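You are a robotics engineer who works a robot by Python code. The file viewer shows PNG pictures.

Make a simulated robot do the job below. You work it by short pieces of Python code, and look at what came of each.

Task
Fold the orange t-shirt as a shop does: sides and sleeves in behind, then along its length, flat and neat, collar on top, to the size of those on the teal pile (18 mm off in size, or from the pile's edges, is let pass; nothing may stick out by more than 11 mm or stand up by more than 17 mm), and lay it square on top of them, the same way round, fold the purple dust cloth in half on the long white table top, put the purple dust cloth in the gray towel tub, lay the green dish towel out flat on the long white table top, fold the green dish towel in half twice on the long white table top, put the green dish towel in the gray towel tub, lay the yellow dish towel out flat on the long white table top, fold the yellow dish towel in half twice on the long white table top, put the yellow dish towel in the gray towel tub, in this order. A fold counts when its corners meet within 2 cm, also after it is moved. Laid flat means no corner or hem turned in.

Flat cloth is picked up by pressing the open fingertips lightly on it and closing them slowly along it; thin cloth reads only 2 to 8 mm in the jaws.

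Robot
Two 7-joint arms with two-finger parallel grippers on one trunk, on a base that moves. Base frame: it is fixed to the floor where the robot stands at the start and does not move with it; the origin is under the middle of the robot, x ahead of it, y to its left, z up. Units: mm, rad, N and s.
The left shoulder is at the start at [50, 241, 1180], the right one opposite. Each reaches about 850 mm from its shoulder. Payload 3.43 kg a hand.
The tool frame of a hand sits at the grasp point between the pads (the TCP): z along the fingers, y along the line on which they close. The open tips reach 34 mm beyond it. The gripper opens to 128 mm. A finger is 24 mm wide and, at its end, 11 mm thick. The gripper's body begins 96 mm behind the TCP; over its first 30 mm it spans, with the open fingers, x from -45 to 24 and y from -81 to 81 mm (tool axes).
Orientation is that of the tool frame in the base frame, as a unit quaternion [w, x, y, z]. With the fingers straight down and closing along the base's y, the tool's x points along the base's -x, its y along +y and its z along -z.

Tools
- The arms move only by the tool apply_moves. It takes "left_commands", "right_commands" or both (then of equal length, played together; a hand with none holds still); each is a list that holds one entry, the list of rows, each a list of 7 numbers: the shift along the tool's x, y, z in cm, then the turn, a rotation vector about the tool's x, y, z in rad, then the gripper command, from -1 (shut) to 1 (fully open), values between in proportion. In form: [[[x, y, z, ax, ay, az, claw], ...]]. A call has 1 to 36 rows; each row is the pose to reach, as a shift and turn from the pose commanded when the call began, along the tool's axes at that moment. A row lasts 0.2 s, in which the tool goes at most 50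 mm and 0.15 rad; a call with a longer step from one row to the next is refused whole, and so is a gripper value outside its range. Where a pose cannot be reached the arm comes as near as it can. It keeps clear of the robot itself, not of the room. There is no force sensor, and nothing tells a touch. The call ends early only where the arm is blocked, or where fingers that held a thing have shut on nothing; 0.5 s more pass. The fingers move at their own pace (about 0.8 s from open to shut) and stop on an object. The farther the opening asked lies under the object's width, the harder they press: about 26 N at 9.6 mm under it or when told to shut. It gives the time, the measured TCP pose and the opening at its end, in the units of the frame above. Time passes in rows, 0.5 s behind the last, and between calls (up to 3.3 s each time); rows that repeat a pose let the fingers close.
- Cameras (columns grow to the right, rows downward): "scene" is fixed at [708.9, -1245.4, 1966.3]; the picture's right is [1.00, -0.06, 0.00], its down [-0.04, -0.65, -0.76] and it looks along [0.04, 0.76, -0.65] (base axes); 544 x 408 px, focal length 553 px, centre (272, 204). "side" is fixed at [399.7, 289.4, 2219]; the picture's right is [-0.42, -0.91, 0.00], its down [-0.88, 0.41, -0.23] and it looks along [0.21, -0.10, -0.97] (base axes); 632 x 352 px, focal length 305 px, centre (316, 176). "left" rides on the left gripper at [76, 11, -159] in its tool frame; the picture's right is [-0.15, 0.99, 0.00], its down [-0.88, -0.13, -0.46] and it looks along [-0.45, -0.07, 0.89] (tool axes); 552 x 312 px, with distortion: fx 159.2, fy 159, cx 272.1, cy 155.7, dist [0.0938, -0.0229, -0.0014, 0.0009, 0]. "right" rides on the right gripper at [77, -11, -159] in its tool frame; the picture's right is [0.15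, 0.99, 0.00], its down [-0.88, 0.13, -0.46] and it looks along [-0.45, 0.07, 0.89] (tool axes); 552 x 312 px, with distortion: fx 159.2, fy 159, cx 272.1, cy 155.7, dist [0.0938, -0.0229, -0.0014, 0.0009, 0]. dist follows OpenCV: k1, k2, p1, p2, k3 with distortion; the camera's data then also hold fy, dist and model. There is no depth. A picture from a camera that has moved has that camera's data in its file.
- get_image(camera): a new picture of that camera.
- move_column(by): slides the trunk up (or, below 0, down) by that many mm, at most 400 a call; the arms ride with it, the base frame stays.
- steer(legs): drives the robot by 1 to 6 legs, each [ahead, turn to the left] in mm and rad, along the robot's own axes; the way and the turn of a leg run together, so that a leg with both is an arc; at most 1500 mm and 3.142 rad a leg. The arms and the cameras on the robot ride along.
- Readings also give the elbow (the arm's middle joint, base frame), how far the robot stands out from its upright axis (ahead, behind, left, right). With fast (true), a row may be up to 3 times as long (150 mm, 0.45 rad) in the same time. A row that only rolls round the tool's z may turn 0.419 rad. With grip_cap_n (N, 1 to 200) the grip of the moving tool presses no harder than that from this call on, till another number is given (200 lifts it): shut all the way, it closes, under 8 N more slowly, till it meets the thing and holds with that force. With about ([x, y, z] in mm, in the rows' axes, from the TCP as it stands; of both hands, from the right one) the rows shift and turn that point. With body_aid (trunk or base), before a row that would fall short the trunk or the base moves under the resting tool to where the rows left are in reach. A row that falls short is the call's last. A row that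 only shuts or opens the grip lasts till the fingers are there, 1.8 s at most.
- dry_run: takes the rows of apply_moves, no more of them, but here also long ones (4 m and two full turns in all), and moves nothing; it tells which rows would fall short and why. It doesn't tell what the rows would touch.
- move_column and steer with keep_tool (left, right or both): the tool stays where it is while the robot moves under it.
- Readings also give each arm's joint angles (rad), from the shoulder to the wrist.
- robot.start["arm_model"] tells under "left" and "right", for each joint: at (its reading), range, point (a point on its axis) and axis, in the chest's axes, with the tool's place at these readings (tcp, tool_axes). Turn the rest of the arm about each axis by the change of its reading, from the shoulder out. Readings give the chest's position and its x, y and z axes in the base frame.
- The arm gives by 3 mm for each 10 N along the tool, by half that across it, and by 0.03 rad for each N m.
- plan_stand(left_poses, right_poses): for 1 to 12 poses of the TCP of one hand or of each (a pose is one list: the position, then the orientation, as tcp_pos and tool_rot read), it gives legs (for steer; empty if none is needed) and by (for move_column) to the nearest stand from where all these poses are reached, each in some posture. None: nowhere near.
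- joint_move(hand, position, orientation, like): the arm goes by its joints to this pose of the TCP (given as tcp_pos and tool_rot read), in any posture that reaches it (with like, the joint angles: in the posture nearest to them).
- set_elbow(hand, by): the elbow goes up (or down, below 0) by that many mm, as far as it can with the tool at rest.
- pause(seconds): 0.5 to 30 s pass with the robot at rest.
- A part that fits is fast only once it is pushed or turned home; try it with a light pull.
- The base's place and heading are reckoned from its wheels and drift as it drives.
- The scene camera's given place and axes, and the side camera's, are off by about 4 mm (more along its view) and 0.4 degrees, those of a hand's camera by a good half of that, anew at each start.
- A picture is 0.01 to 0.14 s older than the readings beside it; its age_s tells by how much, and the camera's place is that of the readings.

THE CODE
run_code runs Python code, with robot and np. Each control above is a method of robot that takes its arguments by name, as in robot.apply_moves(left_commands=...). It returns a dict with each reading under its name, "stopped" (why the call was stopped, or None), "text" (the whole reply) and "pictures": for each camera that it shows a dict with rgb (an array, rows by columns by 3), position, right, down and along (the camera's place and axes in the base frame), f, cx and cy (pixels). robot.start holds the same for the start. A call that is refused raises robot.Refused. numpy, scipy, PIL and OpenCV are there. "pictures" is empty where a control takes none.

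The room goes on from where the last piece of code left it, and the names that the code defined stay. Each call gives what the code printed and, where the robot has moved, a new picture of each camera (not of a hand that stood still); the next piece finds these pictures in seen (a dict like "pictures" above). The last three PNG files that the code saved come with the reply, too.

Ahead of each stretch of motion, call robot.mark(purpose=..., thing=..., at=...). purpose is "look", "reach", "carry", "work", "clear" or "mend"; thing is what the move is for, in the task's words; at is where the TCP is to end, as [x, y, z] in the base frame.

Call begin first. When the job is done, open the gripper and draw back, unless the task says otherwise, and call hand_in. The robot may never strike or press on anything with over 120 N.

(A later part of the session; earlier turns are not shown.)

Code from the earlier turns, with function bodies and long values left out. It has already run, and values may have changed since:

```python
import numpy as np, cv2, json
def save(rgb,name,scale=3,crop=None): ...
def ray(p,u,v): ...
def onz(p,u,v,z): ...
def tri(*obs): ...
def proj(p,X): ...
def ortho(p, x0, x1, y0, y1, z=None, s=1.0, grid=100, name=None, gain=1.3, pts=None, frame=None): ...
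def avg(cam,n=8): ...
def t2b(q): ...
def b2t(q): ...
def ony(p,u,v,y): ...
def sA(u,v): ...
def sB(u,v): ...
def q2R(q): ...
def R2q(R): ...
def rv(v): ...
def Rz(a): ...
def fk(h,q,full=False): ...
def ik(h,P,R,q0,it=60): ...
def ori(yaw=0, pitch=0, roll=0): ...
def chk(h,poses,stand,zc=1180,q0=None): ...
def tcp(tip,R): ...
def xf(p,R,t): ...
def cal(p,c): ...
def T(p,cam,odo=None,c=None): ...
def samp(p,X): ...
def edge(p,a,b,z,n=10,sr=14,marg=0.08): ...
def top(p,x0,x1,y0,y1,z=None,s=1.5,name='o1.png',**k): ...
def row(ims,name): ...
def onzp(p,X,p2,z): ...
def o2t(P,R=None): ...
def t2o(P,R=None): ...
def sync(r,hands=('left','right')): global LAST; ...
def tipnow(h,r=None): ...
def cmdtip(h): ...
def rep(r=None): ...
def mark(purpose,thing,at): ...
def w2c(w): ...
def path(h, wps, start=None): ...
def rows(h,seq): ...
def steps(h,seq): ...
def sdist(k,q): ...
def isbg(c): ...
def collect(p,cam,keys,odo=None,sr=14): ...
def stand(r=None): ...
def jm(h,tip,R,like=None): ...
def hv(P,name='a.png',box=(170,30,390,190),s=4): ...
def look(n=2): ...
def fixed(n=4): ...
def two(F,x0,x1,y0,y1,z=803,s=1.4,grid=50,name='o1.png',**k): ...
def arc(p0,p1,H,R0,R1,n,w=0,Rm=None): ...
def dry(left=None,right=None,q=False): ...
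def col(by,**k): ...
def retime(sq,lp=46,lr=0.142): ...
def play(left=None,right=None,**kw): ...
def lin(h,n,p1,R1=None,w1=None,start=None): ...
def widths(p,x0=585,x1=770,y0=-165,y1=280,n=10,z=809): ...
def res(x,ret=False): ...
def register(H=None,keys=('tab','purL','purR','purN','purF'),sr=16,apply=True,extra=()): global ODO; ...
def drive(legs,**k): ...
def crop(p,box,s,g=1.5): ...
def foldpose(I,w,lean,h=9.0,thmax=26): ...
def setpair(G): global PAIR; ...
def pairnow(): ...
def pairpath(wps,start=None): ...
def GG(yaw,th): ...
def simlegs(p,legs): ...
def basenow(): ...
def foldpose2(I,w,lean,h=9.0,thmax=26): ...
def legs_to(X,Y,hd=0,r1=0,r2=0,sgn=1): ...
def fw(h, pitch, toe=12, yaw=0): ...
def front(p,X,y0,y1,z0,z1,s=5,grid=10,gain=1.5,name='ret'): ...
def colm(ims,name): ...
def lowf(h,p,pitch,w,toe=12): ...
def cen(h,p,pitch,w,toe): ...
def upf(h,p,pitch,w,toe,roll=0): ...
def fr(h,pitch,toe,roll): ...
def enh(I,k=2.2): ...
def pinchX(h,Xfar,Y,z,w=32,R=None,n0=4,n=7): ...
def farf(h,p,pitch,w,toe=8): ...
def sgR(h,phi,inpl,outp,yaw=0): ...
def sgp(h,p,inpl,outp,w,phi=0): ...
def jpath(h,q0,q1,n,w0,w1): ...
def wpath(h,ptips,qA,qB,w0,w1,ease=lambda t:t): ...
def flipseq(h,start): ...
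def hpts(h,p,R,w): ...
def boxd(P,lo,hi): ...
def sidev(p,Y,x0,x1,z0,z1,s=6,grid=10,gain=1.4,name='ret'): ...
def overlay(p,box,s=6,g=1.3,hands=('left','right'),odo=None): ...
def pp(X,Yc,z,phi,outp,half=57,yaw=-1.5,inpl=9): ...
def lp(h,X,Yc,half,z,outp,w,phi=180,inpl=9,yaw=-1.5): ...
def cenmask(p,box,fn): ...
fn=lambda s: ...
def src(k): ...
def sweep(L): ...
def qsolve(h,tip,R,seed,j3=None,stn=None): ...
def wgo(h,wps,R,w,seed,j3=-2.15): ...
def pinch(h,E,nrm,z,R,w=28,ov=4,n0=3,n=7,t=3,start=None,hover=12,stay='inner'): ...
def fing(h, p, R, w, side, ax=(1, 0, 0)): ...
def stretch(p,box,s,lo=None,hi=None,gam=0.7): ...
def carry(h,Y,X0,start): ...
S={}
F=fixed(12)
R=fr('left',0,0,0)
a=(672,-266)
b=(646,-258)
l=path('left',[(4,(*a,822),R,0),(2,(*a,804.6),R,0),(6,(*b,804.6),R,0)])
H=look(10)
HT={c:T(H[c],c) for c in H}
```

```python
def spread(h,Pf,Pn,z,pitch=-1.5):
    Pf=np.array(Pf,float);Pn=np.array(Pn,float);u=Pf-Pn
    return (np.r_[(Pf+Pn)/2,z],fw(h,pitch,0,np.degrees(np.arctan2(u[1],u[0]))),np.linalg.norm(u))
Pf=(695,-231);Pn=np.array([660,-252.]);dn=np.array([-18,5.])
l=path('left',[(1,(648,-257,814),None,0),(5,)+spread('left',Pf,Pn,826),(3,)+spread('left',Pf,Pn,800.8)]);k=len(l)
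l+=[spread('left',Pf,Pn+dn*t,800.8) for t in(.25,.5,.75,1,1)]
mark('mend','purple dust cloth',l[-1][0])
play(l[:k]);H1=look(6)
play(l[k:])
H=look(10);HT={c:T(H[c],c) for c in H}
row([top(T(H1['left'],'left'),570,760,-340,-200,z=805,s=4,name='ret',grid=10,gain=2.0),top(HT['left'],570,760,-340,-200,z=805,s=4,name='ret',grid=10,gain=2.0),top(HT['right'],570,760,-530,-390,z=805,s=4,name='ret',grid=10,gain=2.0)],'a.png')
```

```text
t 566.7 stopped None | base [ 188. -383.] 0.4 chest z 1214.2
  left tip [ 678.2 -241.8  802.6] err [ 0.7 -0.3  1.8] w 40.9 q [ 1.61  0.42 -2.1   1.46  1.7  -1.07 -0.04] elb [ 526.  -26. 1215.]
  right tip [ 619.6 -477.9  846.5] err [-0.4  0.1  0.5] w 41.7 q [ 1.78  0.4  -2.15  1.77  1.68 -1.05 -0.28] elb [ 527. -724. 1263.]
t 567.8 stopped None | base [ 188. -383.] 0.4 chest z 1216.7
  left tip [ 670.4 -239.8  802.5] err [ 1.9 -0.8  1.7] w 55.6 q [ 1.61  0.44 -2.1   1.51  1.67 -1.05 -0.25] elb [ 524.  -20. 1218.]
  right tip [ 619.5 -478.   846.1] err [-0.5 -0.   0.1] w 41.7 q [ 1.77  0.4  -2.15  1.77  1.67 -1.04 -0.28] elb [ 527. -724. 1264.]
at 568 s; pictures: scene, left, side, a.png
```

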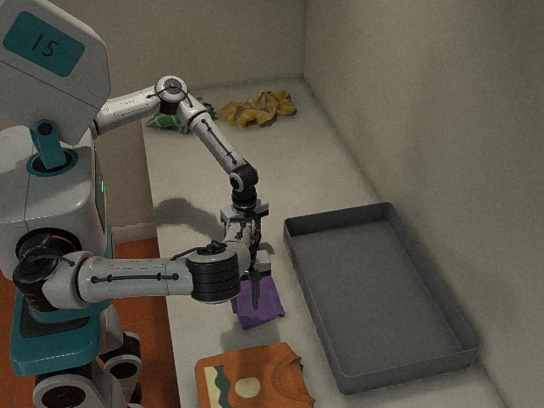

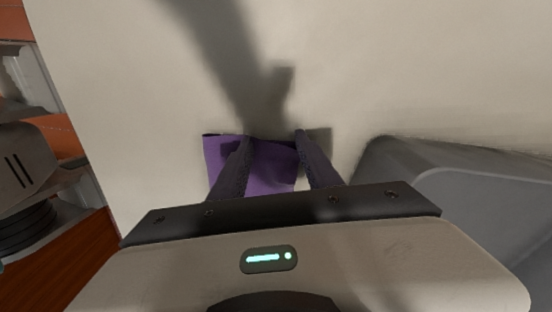

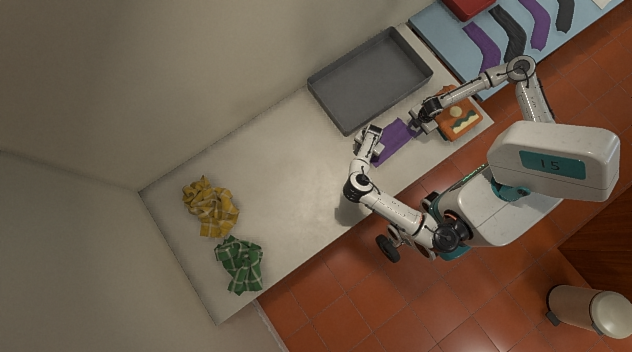

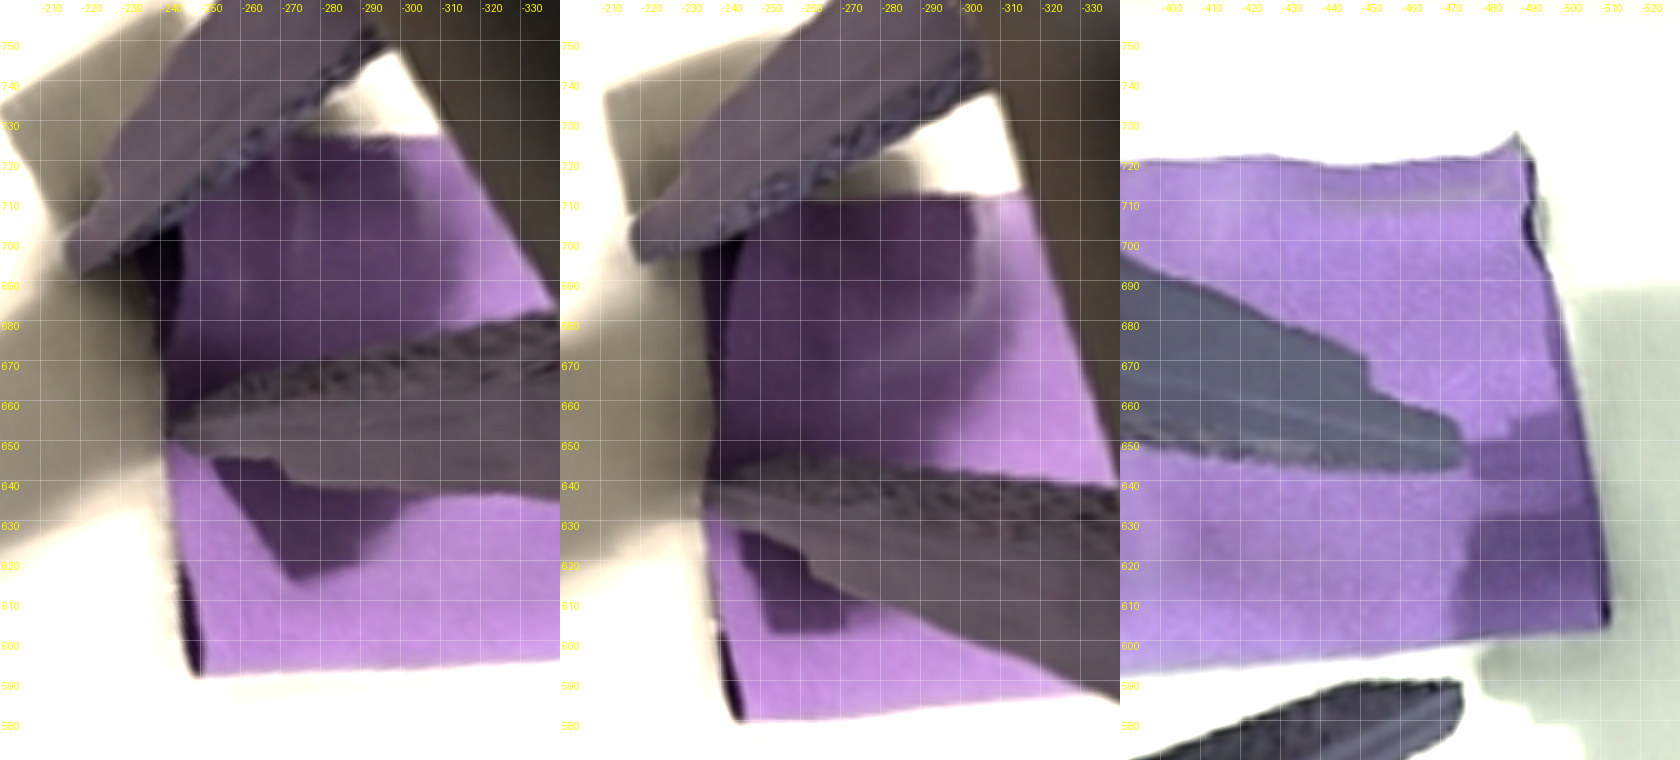

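```python
l=path('left',[(2,cmdtip('left')[0]+[0,0,22],None,None),(5,(598,-262,846),fr('left',0,0,0),42)])
mark('clear','purple dust cloth',l[-1][0])
play(l)
H=look(12);HT={c:T(H[c],c) for c in H}
row([top(HT['left'],570,760,-340,-200,z=805,s=5,name='ret',grid=10,gain=2.0),top(HT['right'],570,760,-530,-390,z=805,s=5,name='ret',grid=10,gain=2.0)],'a.png')
F=fixed(12);row([stretch(F['scene'],(230,275,310,335),12,hi=140),stretch(F['side'],(345,105,425,175),10,hi=170)],'b.png')
```

```text
t 569.6 stopped None | base [ 188. -383.] 0.4 chest z 1212.5
  left tip [ 598.1 -262.2  846.3] err [ 0.1 -0.2  0.3] w 41.9 q [ 1.75  0.48 -2.11  1.87  1.6  -1.09 -0.24] elb [ 515.   -7. 1253.]
  right tip [ 619.7 -478.   846.1] err [-0.3  0.   0.1] w 41.7 q [ 1.78  0.4  -2.15  1.77  1.68 -1.05 -0.28] elb [ 527. -725. 1263.]
at 570 s; pictures: scene, left, side, a.png, b.png
```

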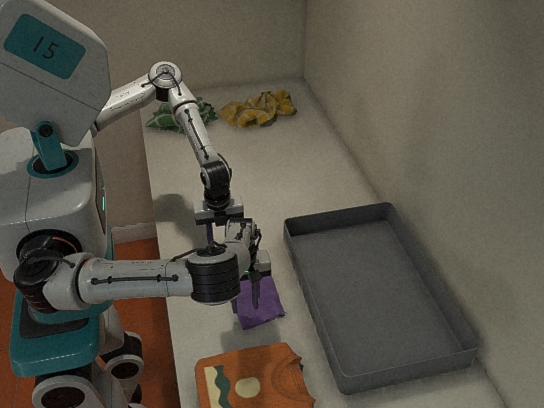

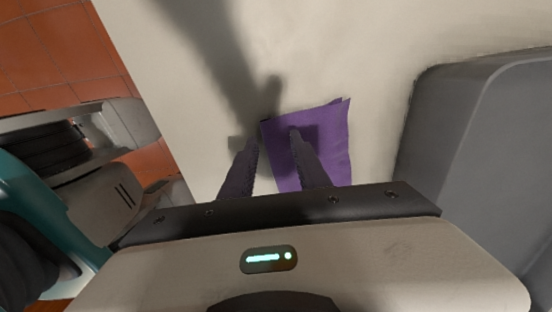

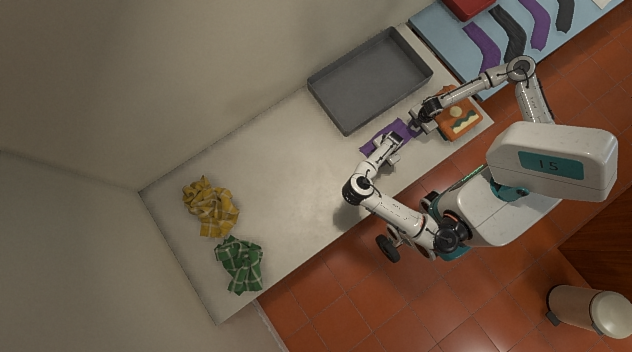

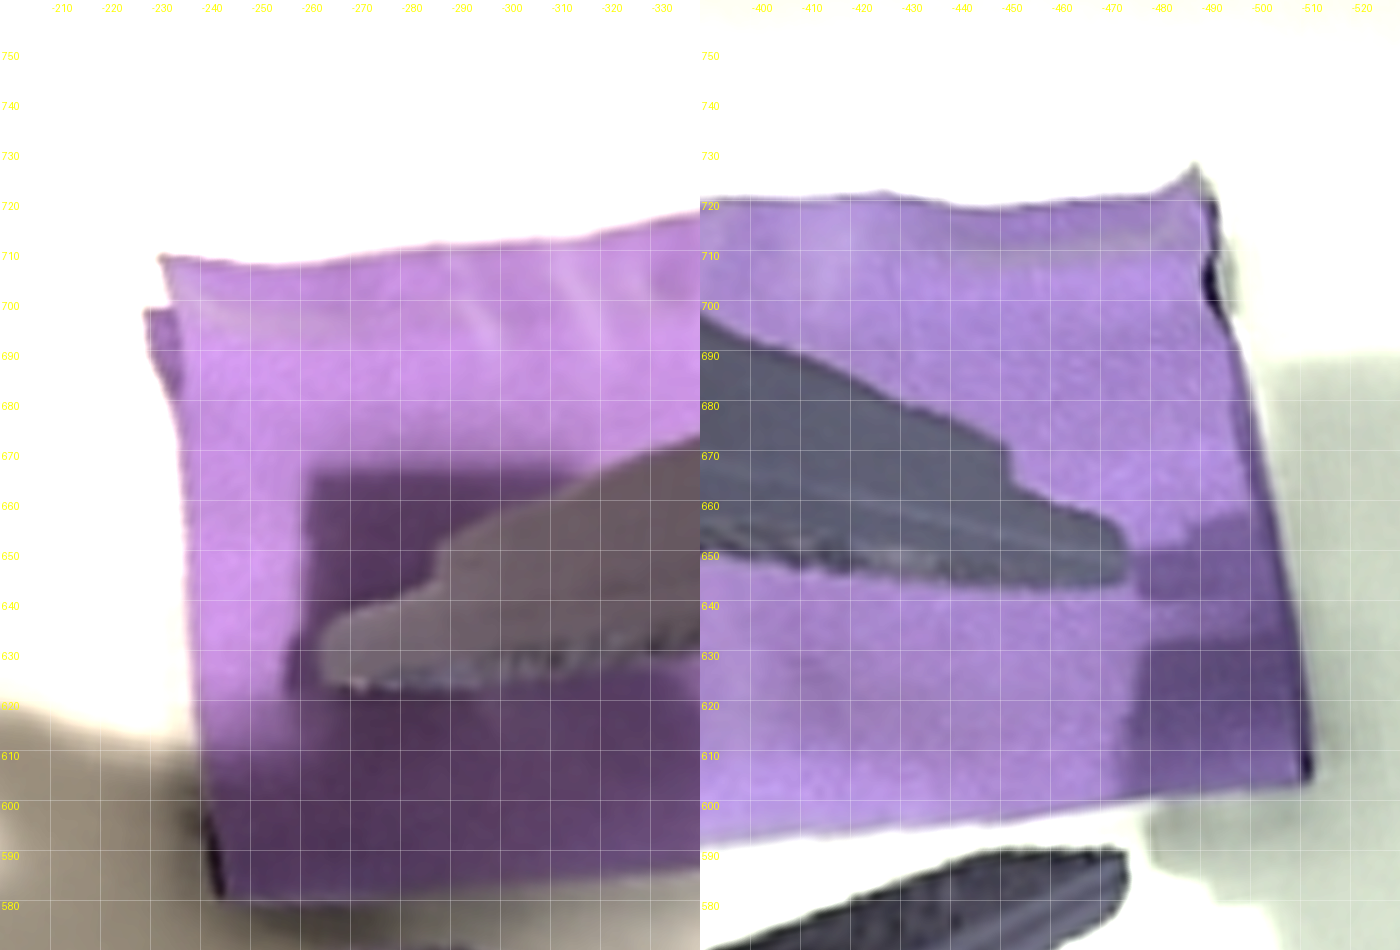

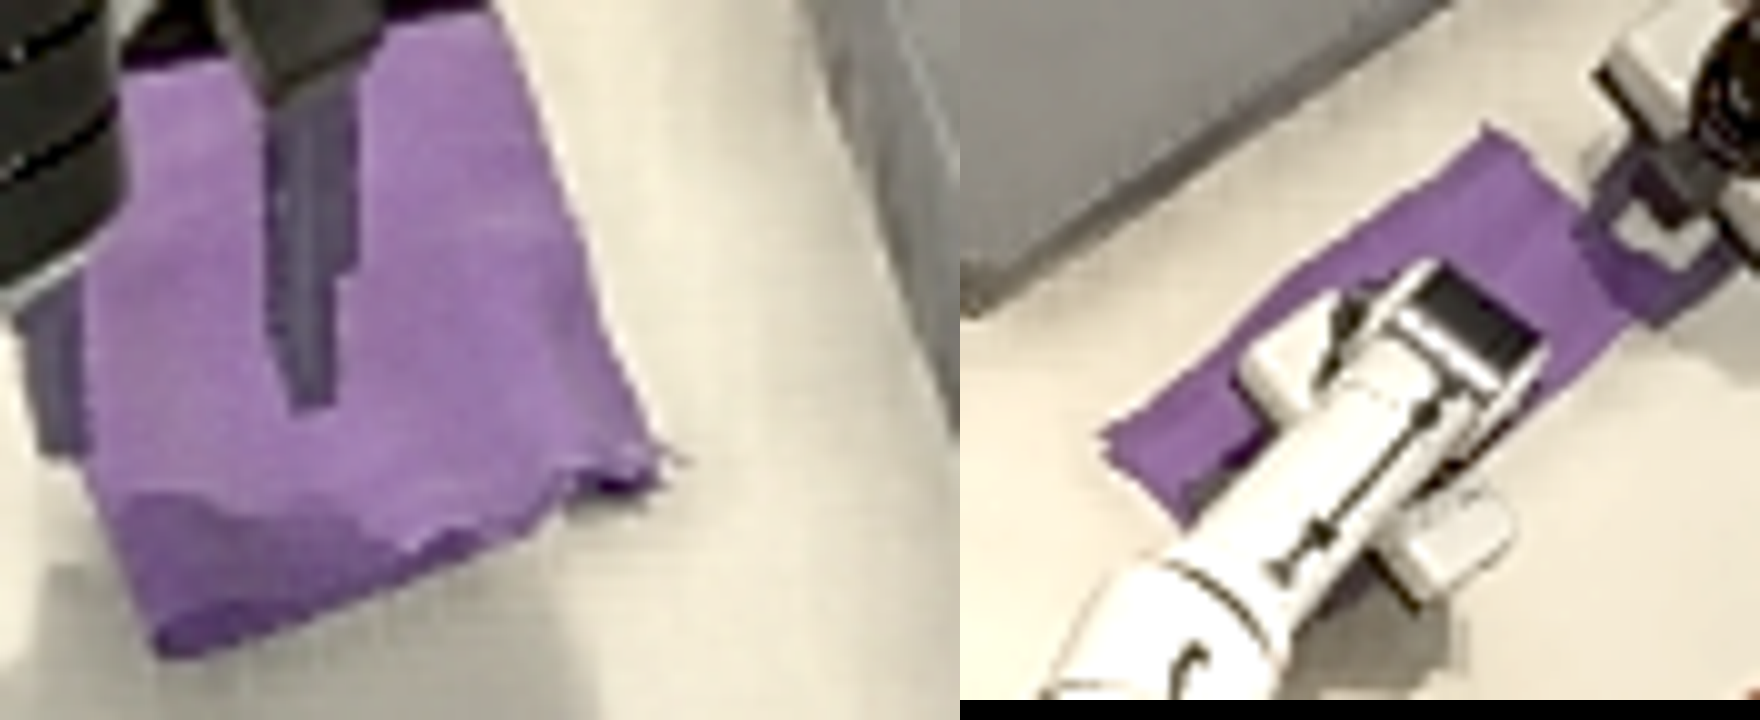

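```python
nv=(0.996,0.089)
l,k=pinch('left',(581,-268),nv,800.6,fw('left',3,0,5),w=28,ov=-3,n0=3,n=6,t=6,hover=18)
r_r,k=pinch('right',(601,-488),nv,800.6,fw('right',3,0,5),w=28,ov=-3,n0=3,n=6,t=6,hover=18)
mark('reach','purple dust cloth',l[-1][0])
play(l,r_r);H1=look(4)
S={h:path(h,[(4,cmdtip(h)[0]+[14,1,52],None,0)]) for h in('left','right')}
mark('carry','purple dust cloth',(935,-280,822))
play(S['left'],S['right'])
H=look(8);HT={c:T(H[c],c) for c in H}
row([stretch(H1['left'],(215,85,355,175),5.5,hi=150),stretch(H1['right'],(195,85,335,175),5.5,hi=130)],'b.png')
row([top(HT['left'],570,760,-340,-200,z=805,s=5,name='ret',grid=10,gain=2.0),top(HT['right'],570,760,-530,-390,z=805,s=5,name='ret',grid=10,gain=2.0)],'a.png')
```

```text
t 572.4 stopped None | base [ 188. -383.] 0.4 chest z 1210.7
  left tip [ 602.8 -267.2  803. ] err [-0.1 -1.2  1.9] w 7.9 q [ 1.68  0.44 -2.16  1.85  1.44 -1.01 -0.05] elb [ 524.  -22. 1231.]
  right tip [ 622.3 -486.   802.6] err [-0.7  0.   1.5] w 8.2 q [ 1.7   0.41 -2.19  1.78  1.52 -0.97 -0.29] elb [ 529. -727. 1237.]
t 573.7 stopped None | base [ 188. -383.] 0.4 chest z 1214.2
  left tip [ 616.7 -264.9  853.5] err [-0.2  0.1  0.4] w 7.2 q [ 1.77  0.47 -2.11  1.85  1.57 -1.09 -0.13] elb [ 517.  -12. 1260.]
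  right tip [ 636.7 -485.2  853. ] err [-0.2 -0.2 -0.1] w 7.6 q [ 1.78  0.44 -2.13  1.78  1.62 -1.05 -0.36] elb [ 524. -734. 1263.]
at 574 s; pictures: scene, right, left, side, b.png, a.png
```

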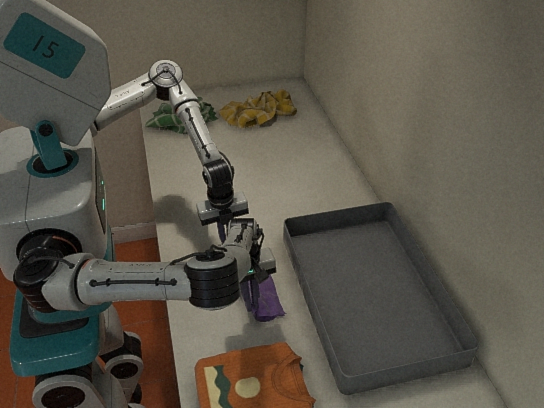

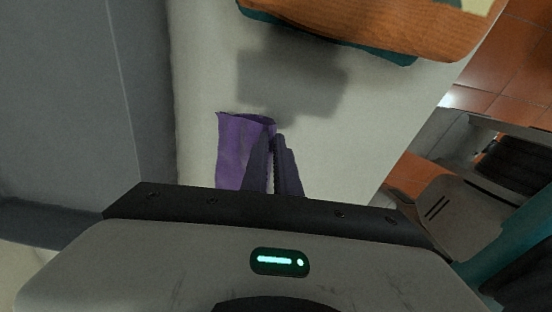

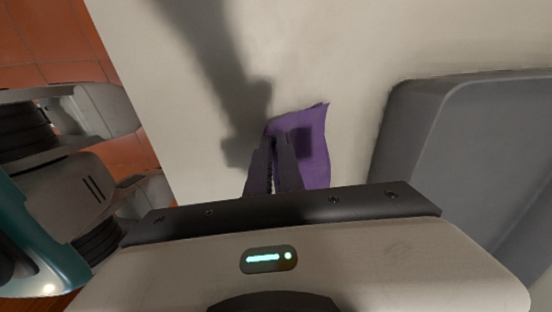

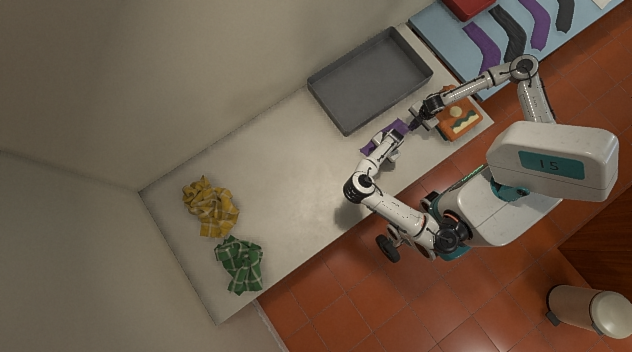

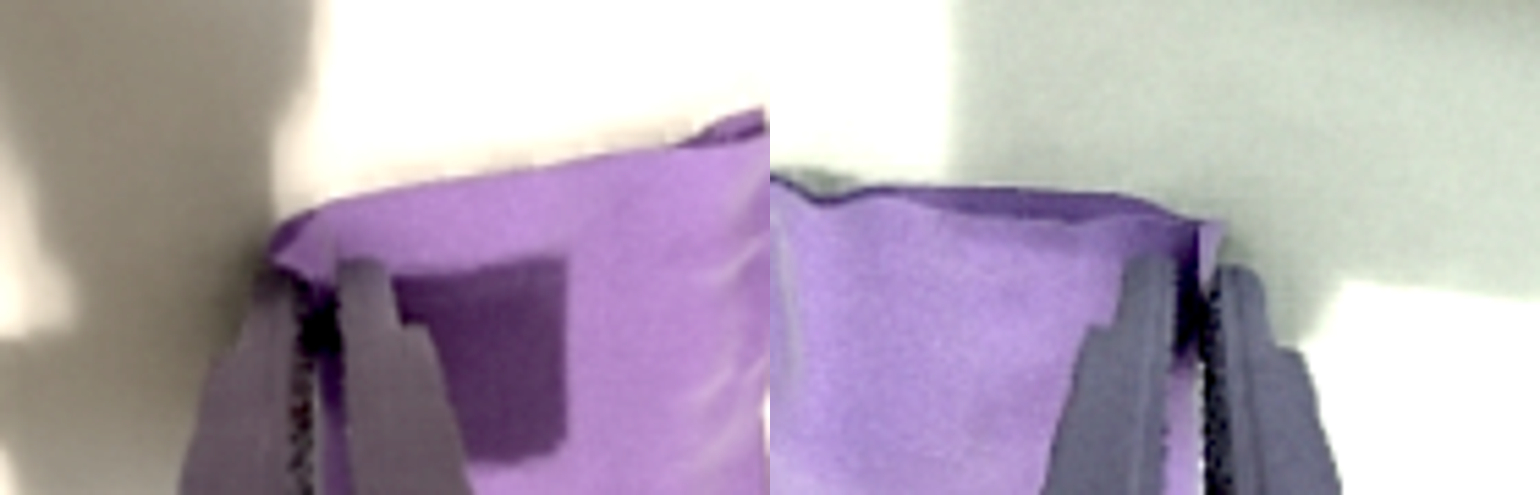

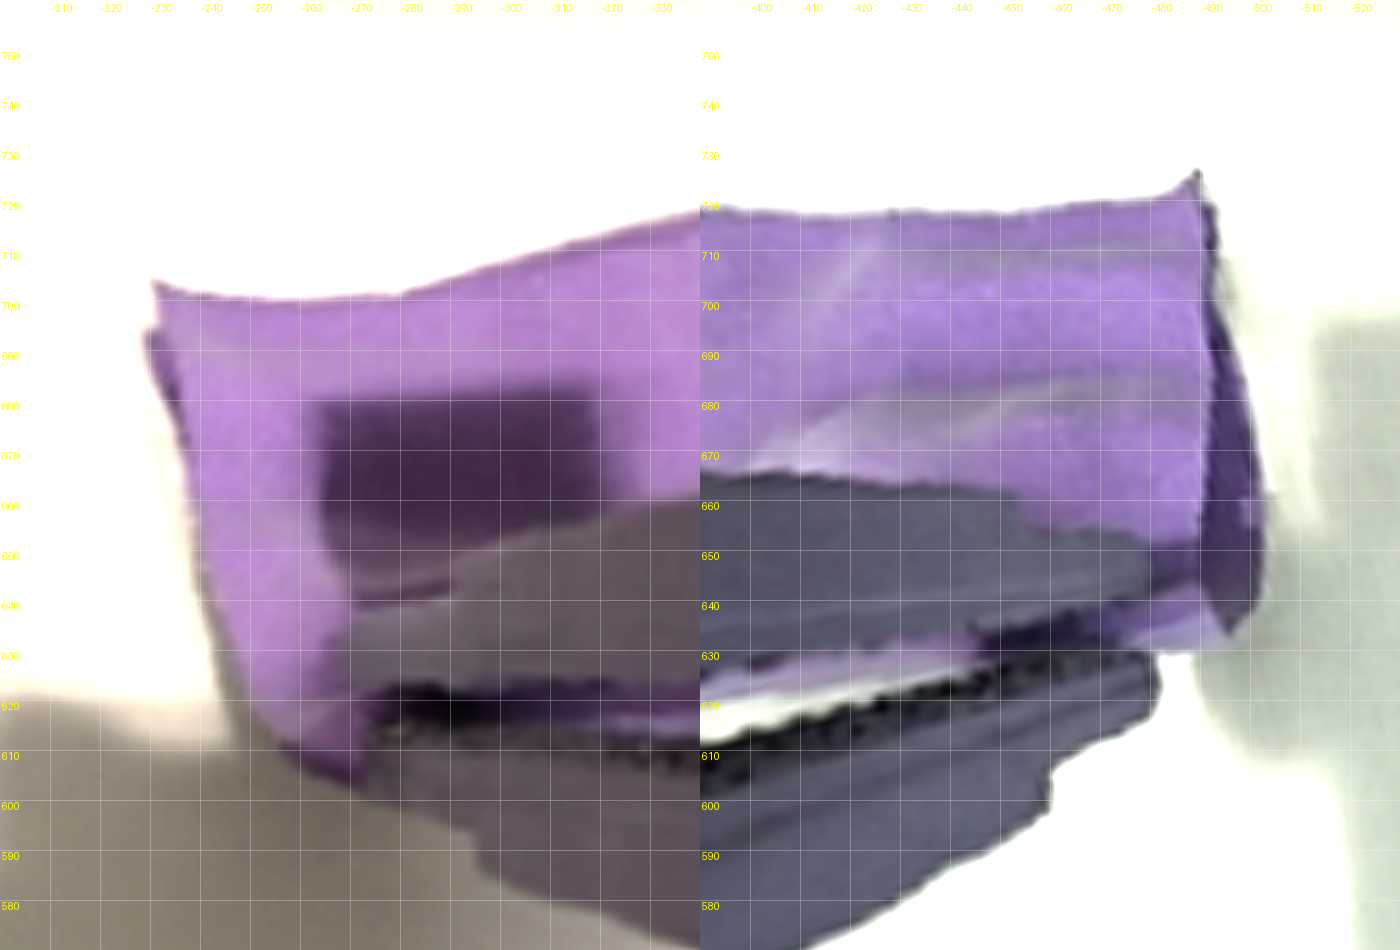

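```python
S={}
for h,X0,Y0,Y in(('left',617,-265,-281),('right',637,-485,-501.5)):
    S[h]=path(h,[(3,(X0+30,Y0,925),fw(h,5,0,4),0),(4,(720 if h=='left' else 728,(Y0+Y)/2,1005),fw(h,15,0,2),0),(5,(838,Y,1008),fw(h,28,0,0),0),(3,(848,Y,945),fw(h,28,0,0),0)])
play(S['left'],S['right'])
H=look(8);HT={c:T(H[c],c) for c in H};F=fixed(10)
row([stretch(H['left'],(200,60,360,175),5.5,hi=150),stretch(H['right'],(190,60,350,175),5.5,hi=130)],'a.png')
row([stretch(F['scene'],(270,200,400,330),7,hi=140),stretch(F['side'],(300,60,420,160),8,hi=170)],'b.png')
```

```text
t 577.3 stopped None | base [ 188. -383.] 0.4 chest z 1215.0
  left tip [ 847.5 -281.2  945. ] err [-0.5 -0.2  0. ] w 7.0 q [ 1.8   0.29 -2.05  1.32  1.44 -0.98 -0.44] elb [ 533.  -66. 1275.]
  right tip [ 847.8 -501.5  945.2] err [-0.2  0.   0.2] w 7.6 q [ 1.82  0.36 -2.08  1.37  1.44 -0.96 -0.46] elb [ 529. -711. 1280.]
at 578 s; pictures: scene, right, left, side, a.png, b.png
```

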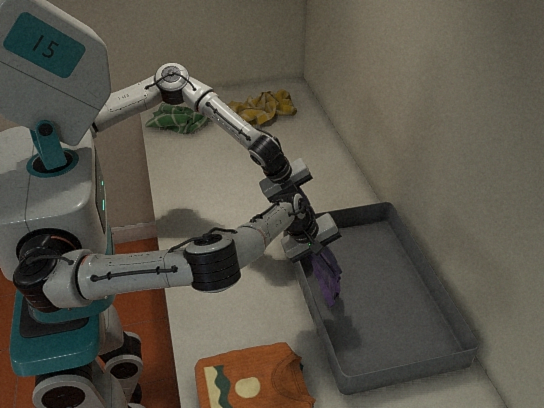

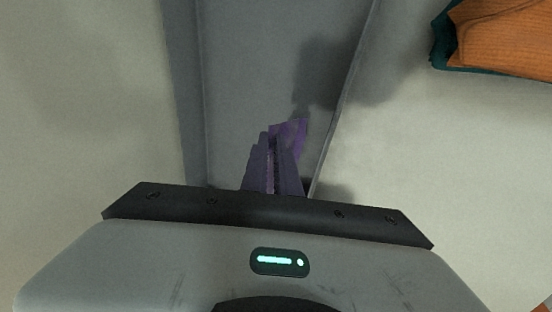

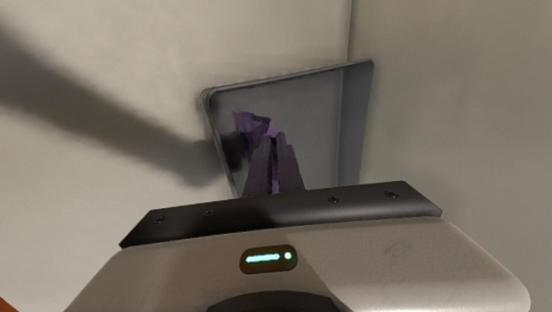

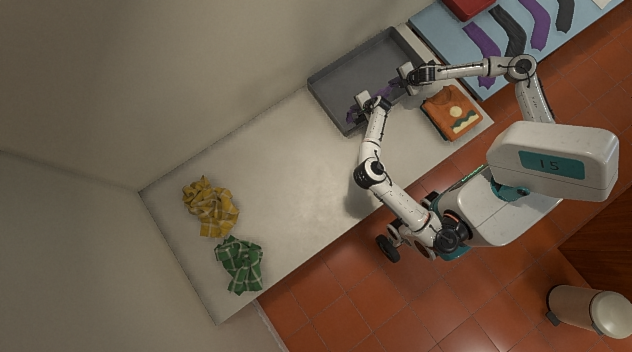

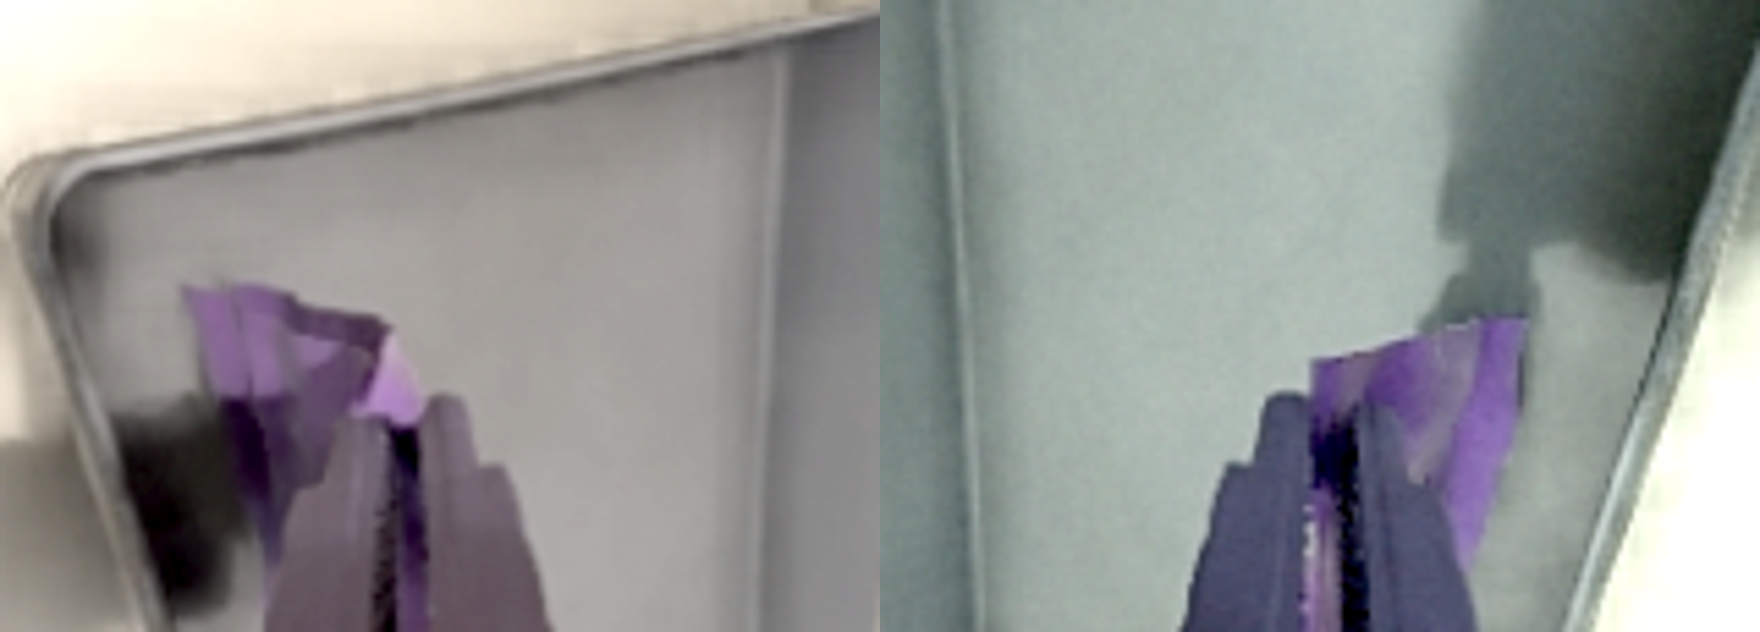

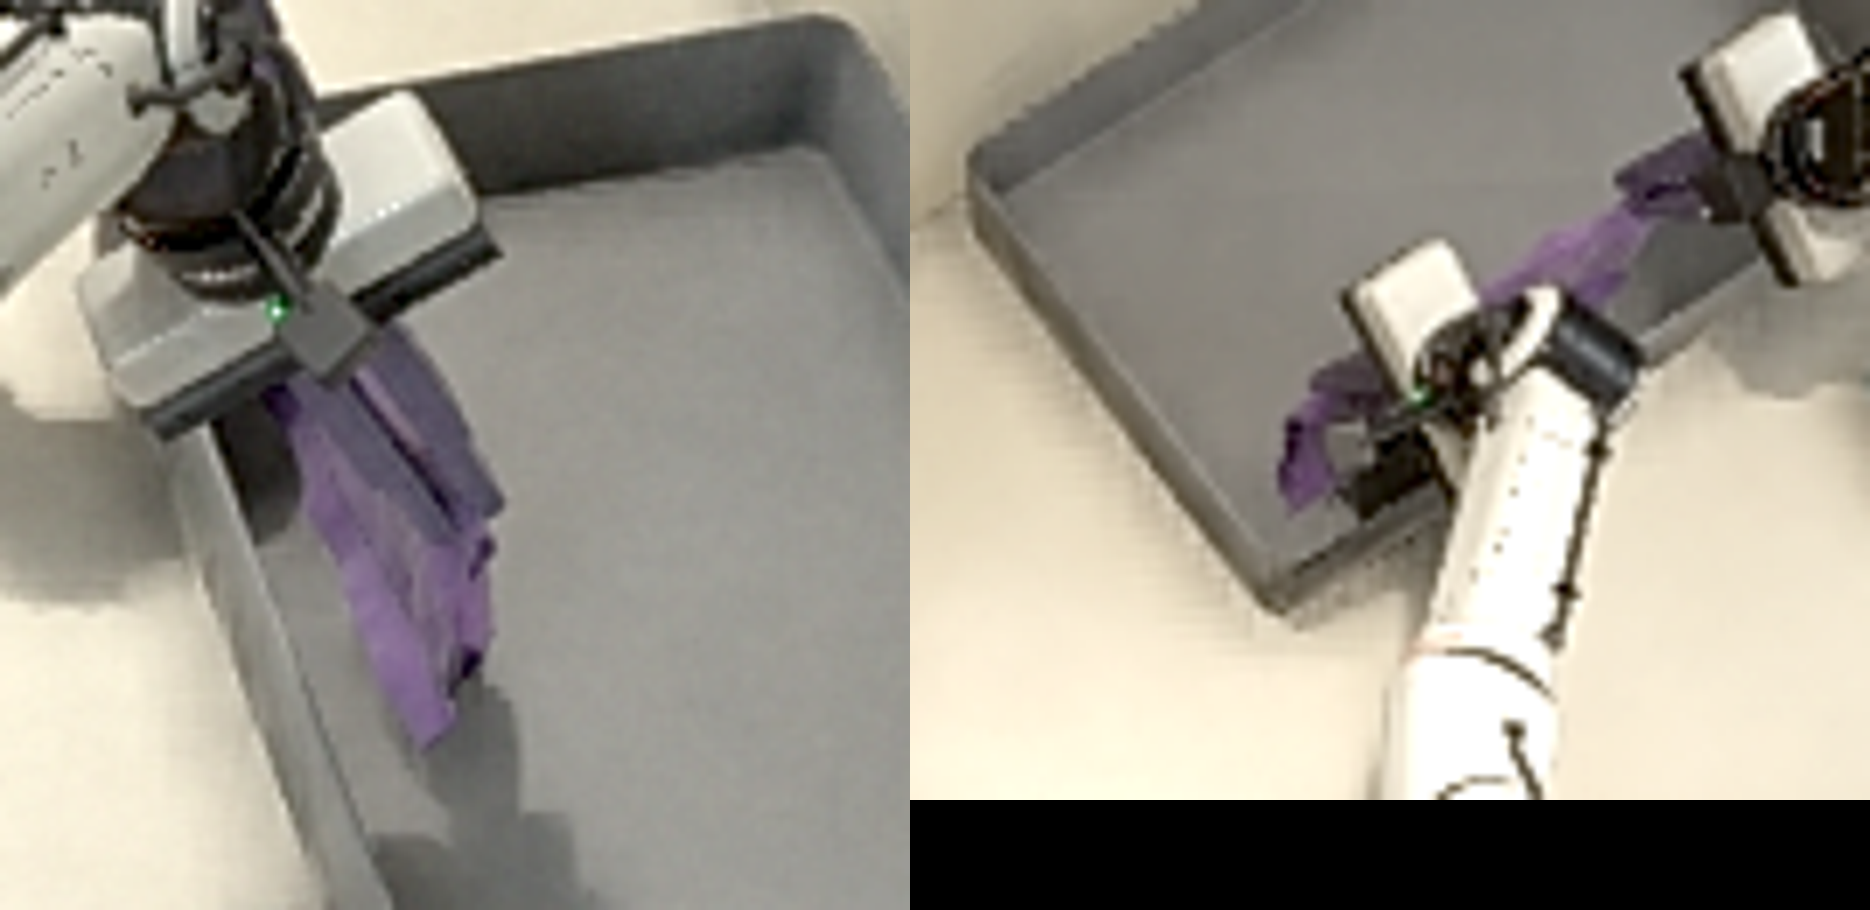

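```python
S={}
for h,Y in(('left',-281),('right',-501.5)):
    S[h]=path(h,[(3,(862,Y,903),fw(h,28,0,0),0),(3,(905,Y,862),fw(h,30,0,0),0),(4,(948,Y,824),fw(h,34,0,0),0)])
    print([round(boxd(hpts(h,*x),(785,-740,800),(797,-208,881))) for x in S[h]])
play(S['left'],S['right'])
H=look(10);HT={c:T(H[c],c) for c in H};F=fixed(10)
row([top(HT['left'],790,990,-360,-210,z=808,s=4.5,name='ret',grid=10,gain=2.0),top(HT['right'],790,990,-570,-420,z=808,s=4.5,name='ret',grid=10,gain=2.0)],'a.png')
row([stretch(F['scene'],(300,230,400,330),8,hi=140),stretch(F['side'],(320,60,420,150),9,hi=170)],'b.png')
```

```text
[67, 59, 53, 55, 58, 55, 38, 23, 13, 12]
[67, 59, 53, 55, 58, 55, 38, 23, 13, 12]
t 581.0 stopped None | base [ 188. -383.] 0.4 chest z 1214.3
  left tip [ 947.6 -280.8  824.6] err [-0.4  0.2  0.6] w 7.0 q [ 1.38 -0.02 -1.99  0.51  1.42 -0.72 -0.81] elb [ 539. -160. 1149.]
  right tip [ 947.6 -501.9  823.6] err [-0.4 -0.4 -0.4] w 7.8 q [ 1.41  0.06 -2.03  0.6   1.45 -0.7  -0.8 ] elb [ 544. -621. 1157.]
at 581 s; pictures: scene, right, left, side, a.png, b.png
```

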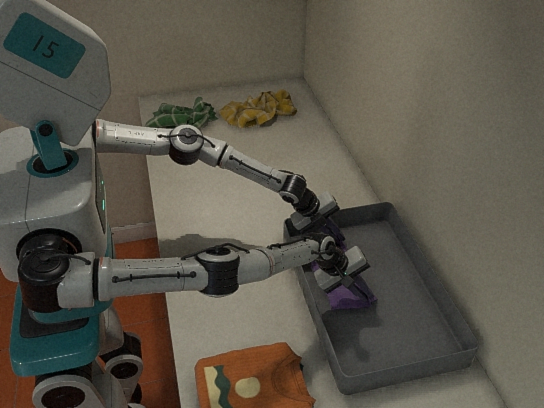

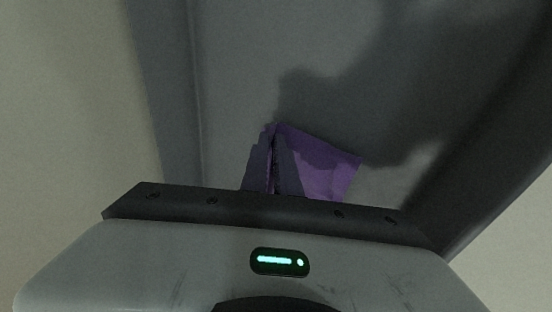

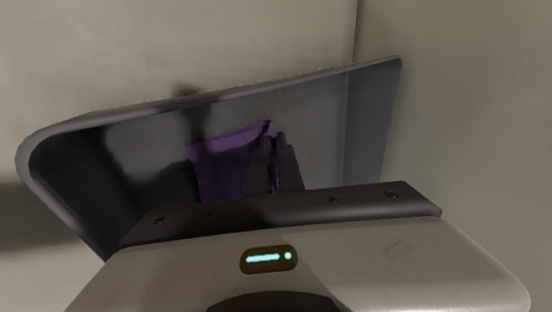

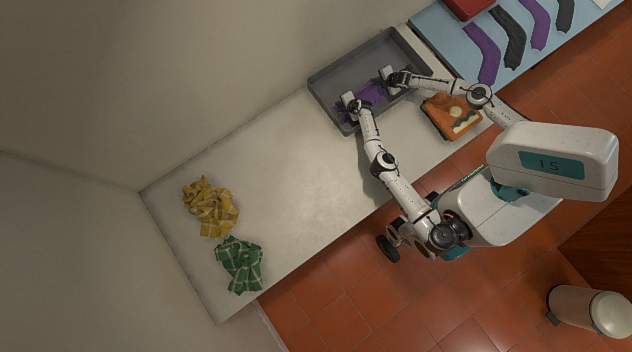

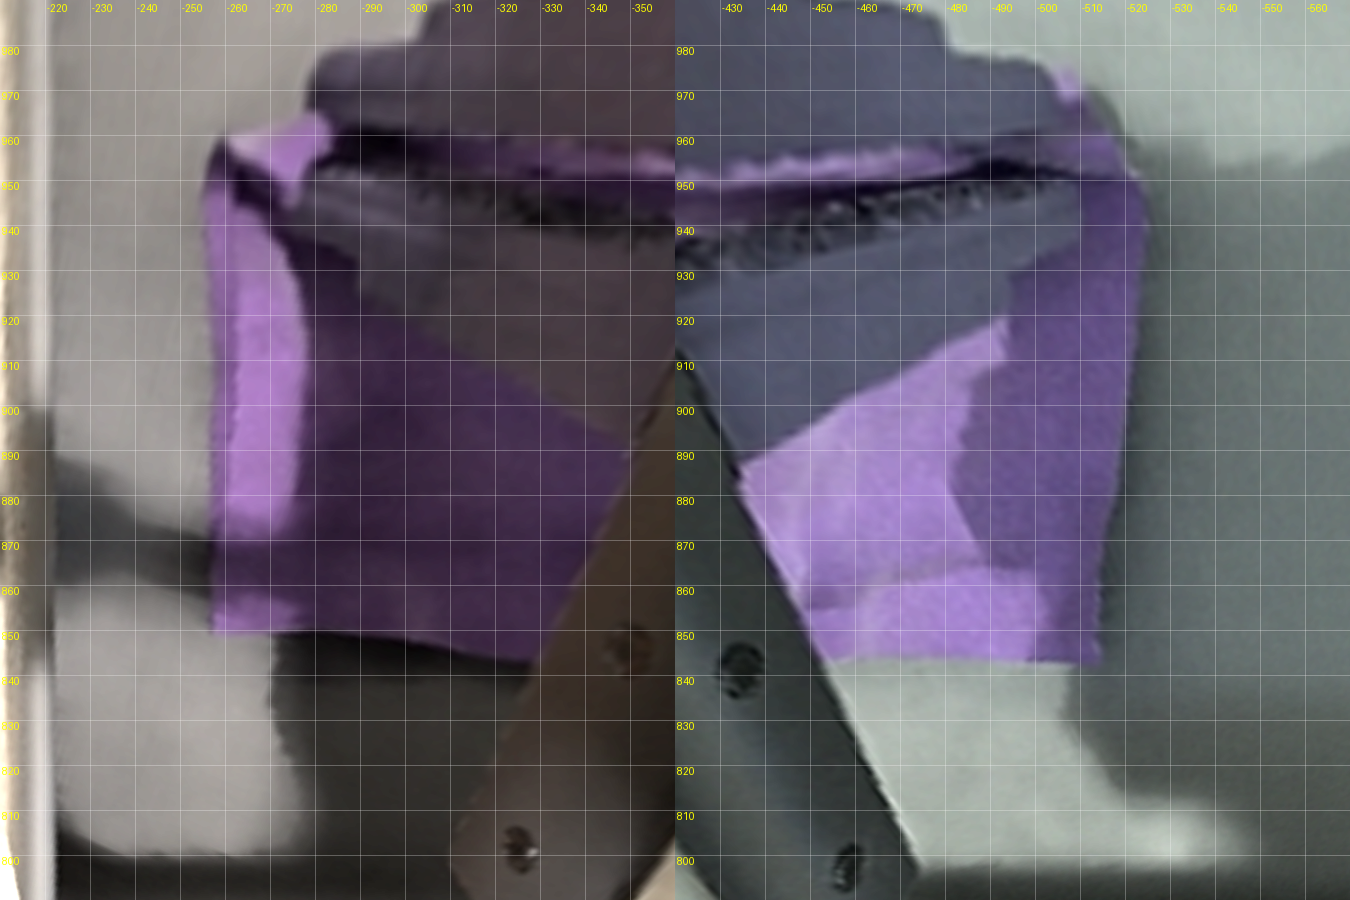

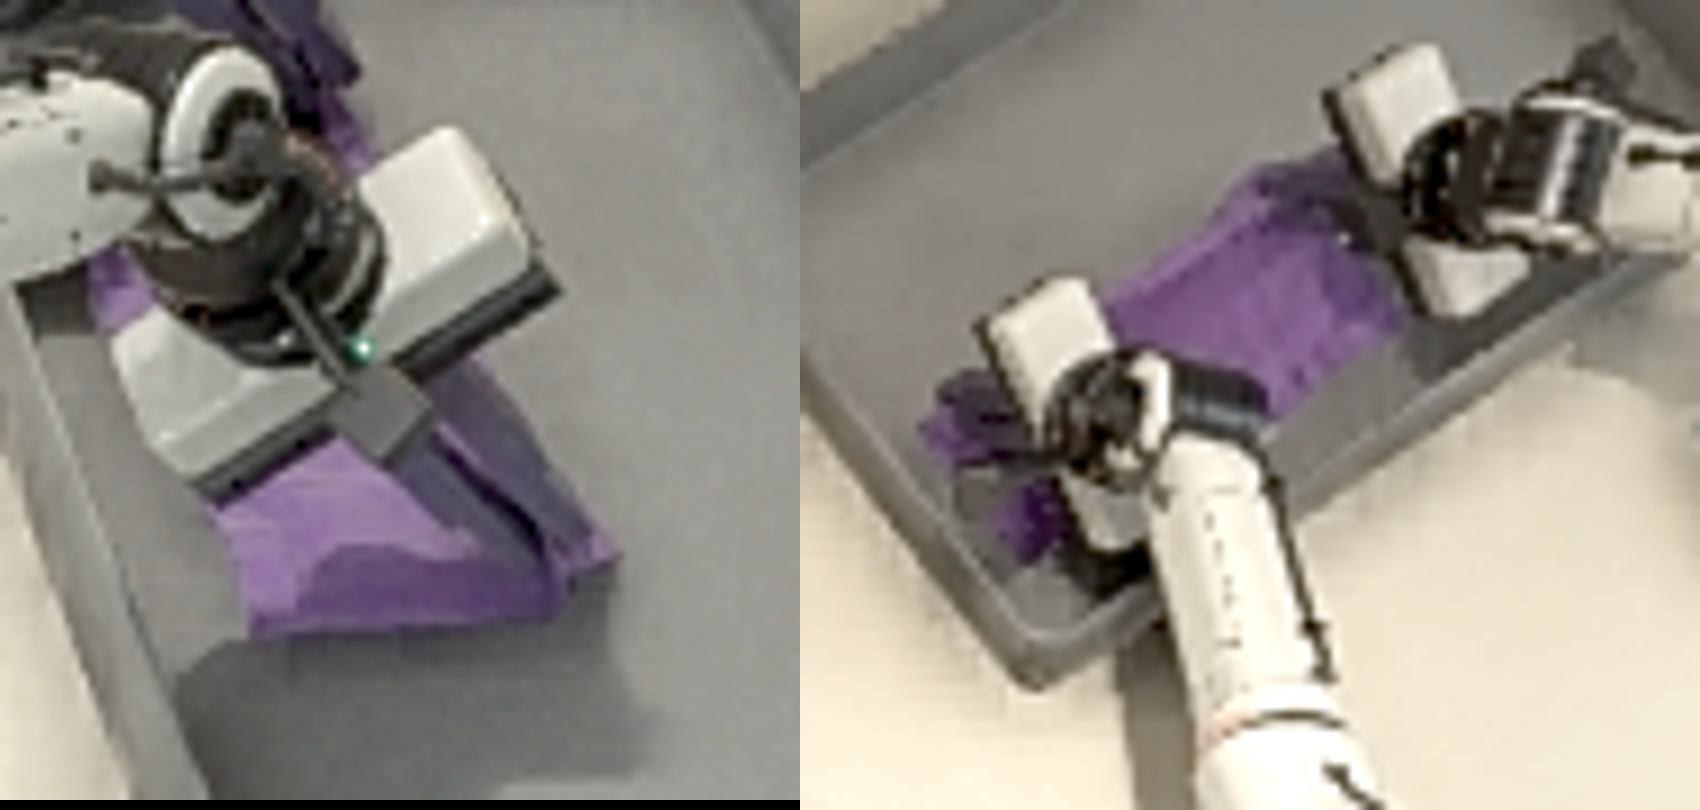

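```python
S={}
for h,Y in(('left',-281),('right',-501.5)):
    R=fw(h,34,0,0);pN=np.array([948,Y,824])-3.5*np.array([np.cos(np.radians(34)),0,np.sin(np.radians(34))])
    S[h]=path(h,[(1,)+fing(h,pN+[0,0,1],R,24,-1),(2,)+fing(h,pN+[0,0,2],R,44,-1),(3,(945,Y,880),fw(h,32,0,0),44),(5,(845,Y+(-15 if h=='left' else 10),935),fw(h,30,0,0),44)],start=(cmdtip(h)[0],R,7))
    print([round(boxd(hpts(h,*x),(785,-740,800),(797,-208,881))) for x in S[h]])
mark('clear','purple dust cloth',S['left'][-1][0])
play(S['left'],S['right'])
H=look(16);HT={c:T(H[c],c) for c in H};F=fixed(16)
row([top(HT['left'],810,1000,-360,-220,z=810,s=5,name='ret',grid=10,gain=2.0),top(HT['right'],810,1000,-560,-420,z=810,s=5,name='ret',grid=10,gain=2.0)],'a.png')
row([stretch(F['scene'],(305,230,395,325),9,hi=140),stretch(F['side'],(325,65,410,140),10,hi=170)],'b.png')
```

```text
[21, 28, 32, 38, 52, 67, 74, 68, 54, 44, 42]
[21, 28, 32, 38, 52, 67, 74, 68, 54, 44, 42]
t 583.8 stopped None | base [ 188. -383.] 0.4 chest z 1214.7
  left tip [ 845.5 -295.5  935.7] err [0.5 0.5 0.7] w 44.1 q [ 1.76  0.28 -2.01  1.35  1.32 -0.99 -0.35] elb [ 535.  -68. 1262.]
  right tip [ 844.8 -492.   935.6] err [-0.2 -0.5  0.6] w 44.4 q [ 1.82  0.34 -2.11  1.41  1.37 -0.92 -0.36] elb [ 530. -707. 1279.]
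at 584 s; pictures: scene, right, left, side, a.png, b.png
```

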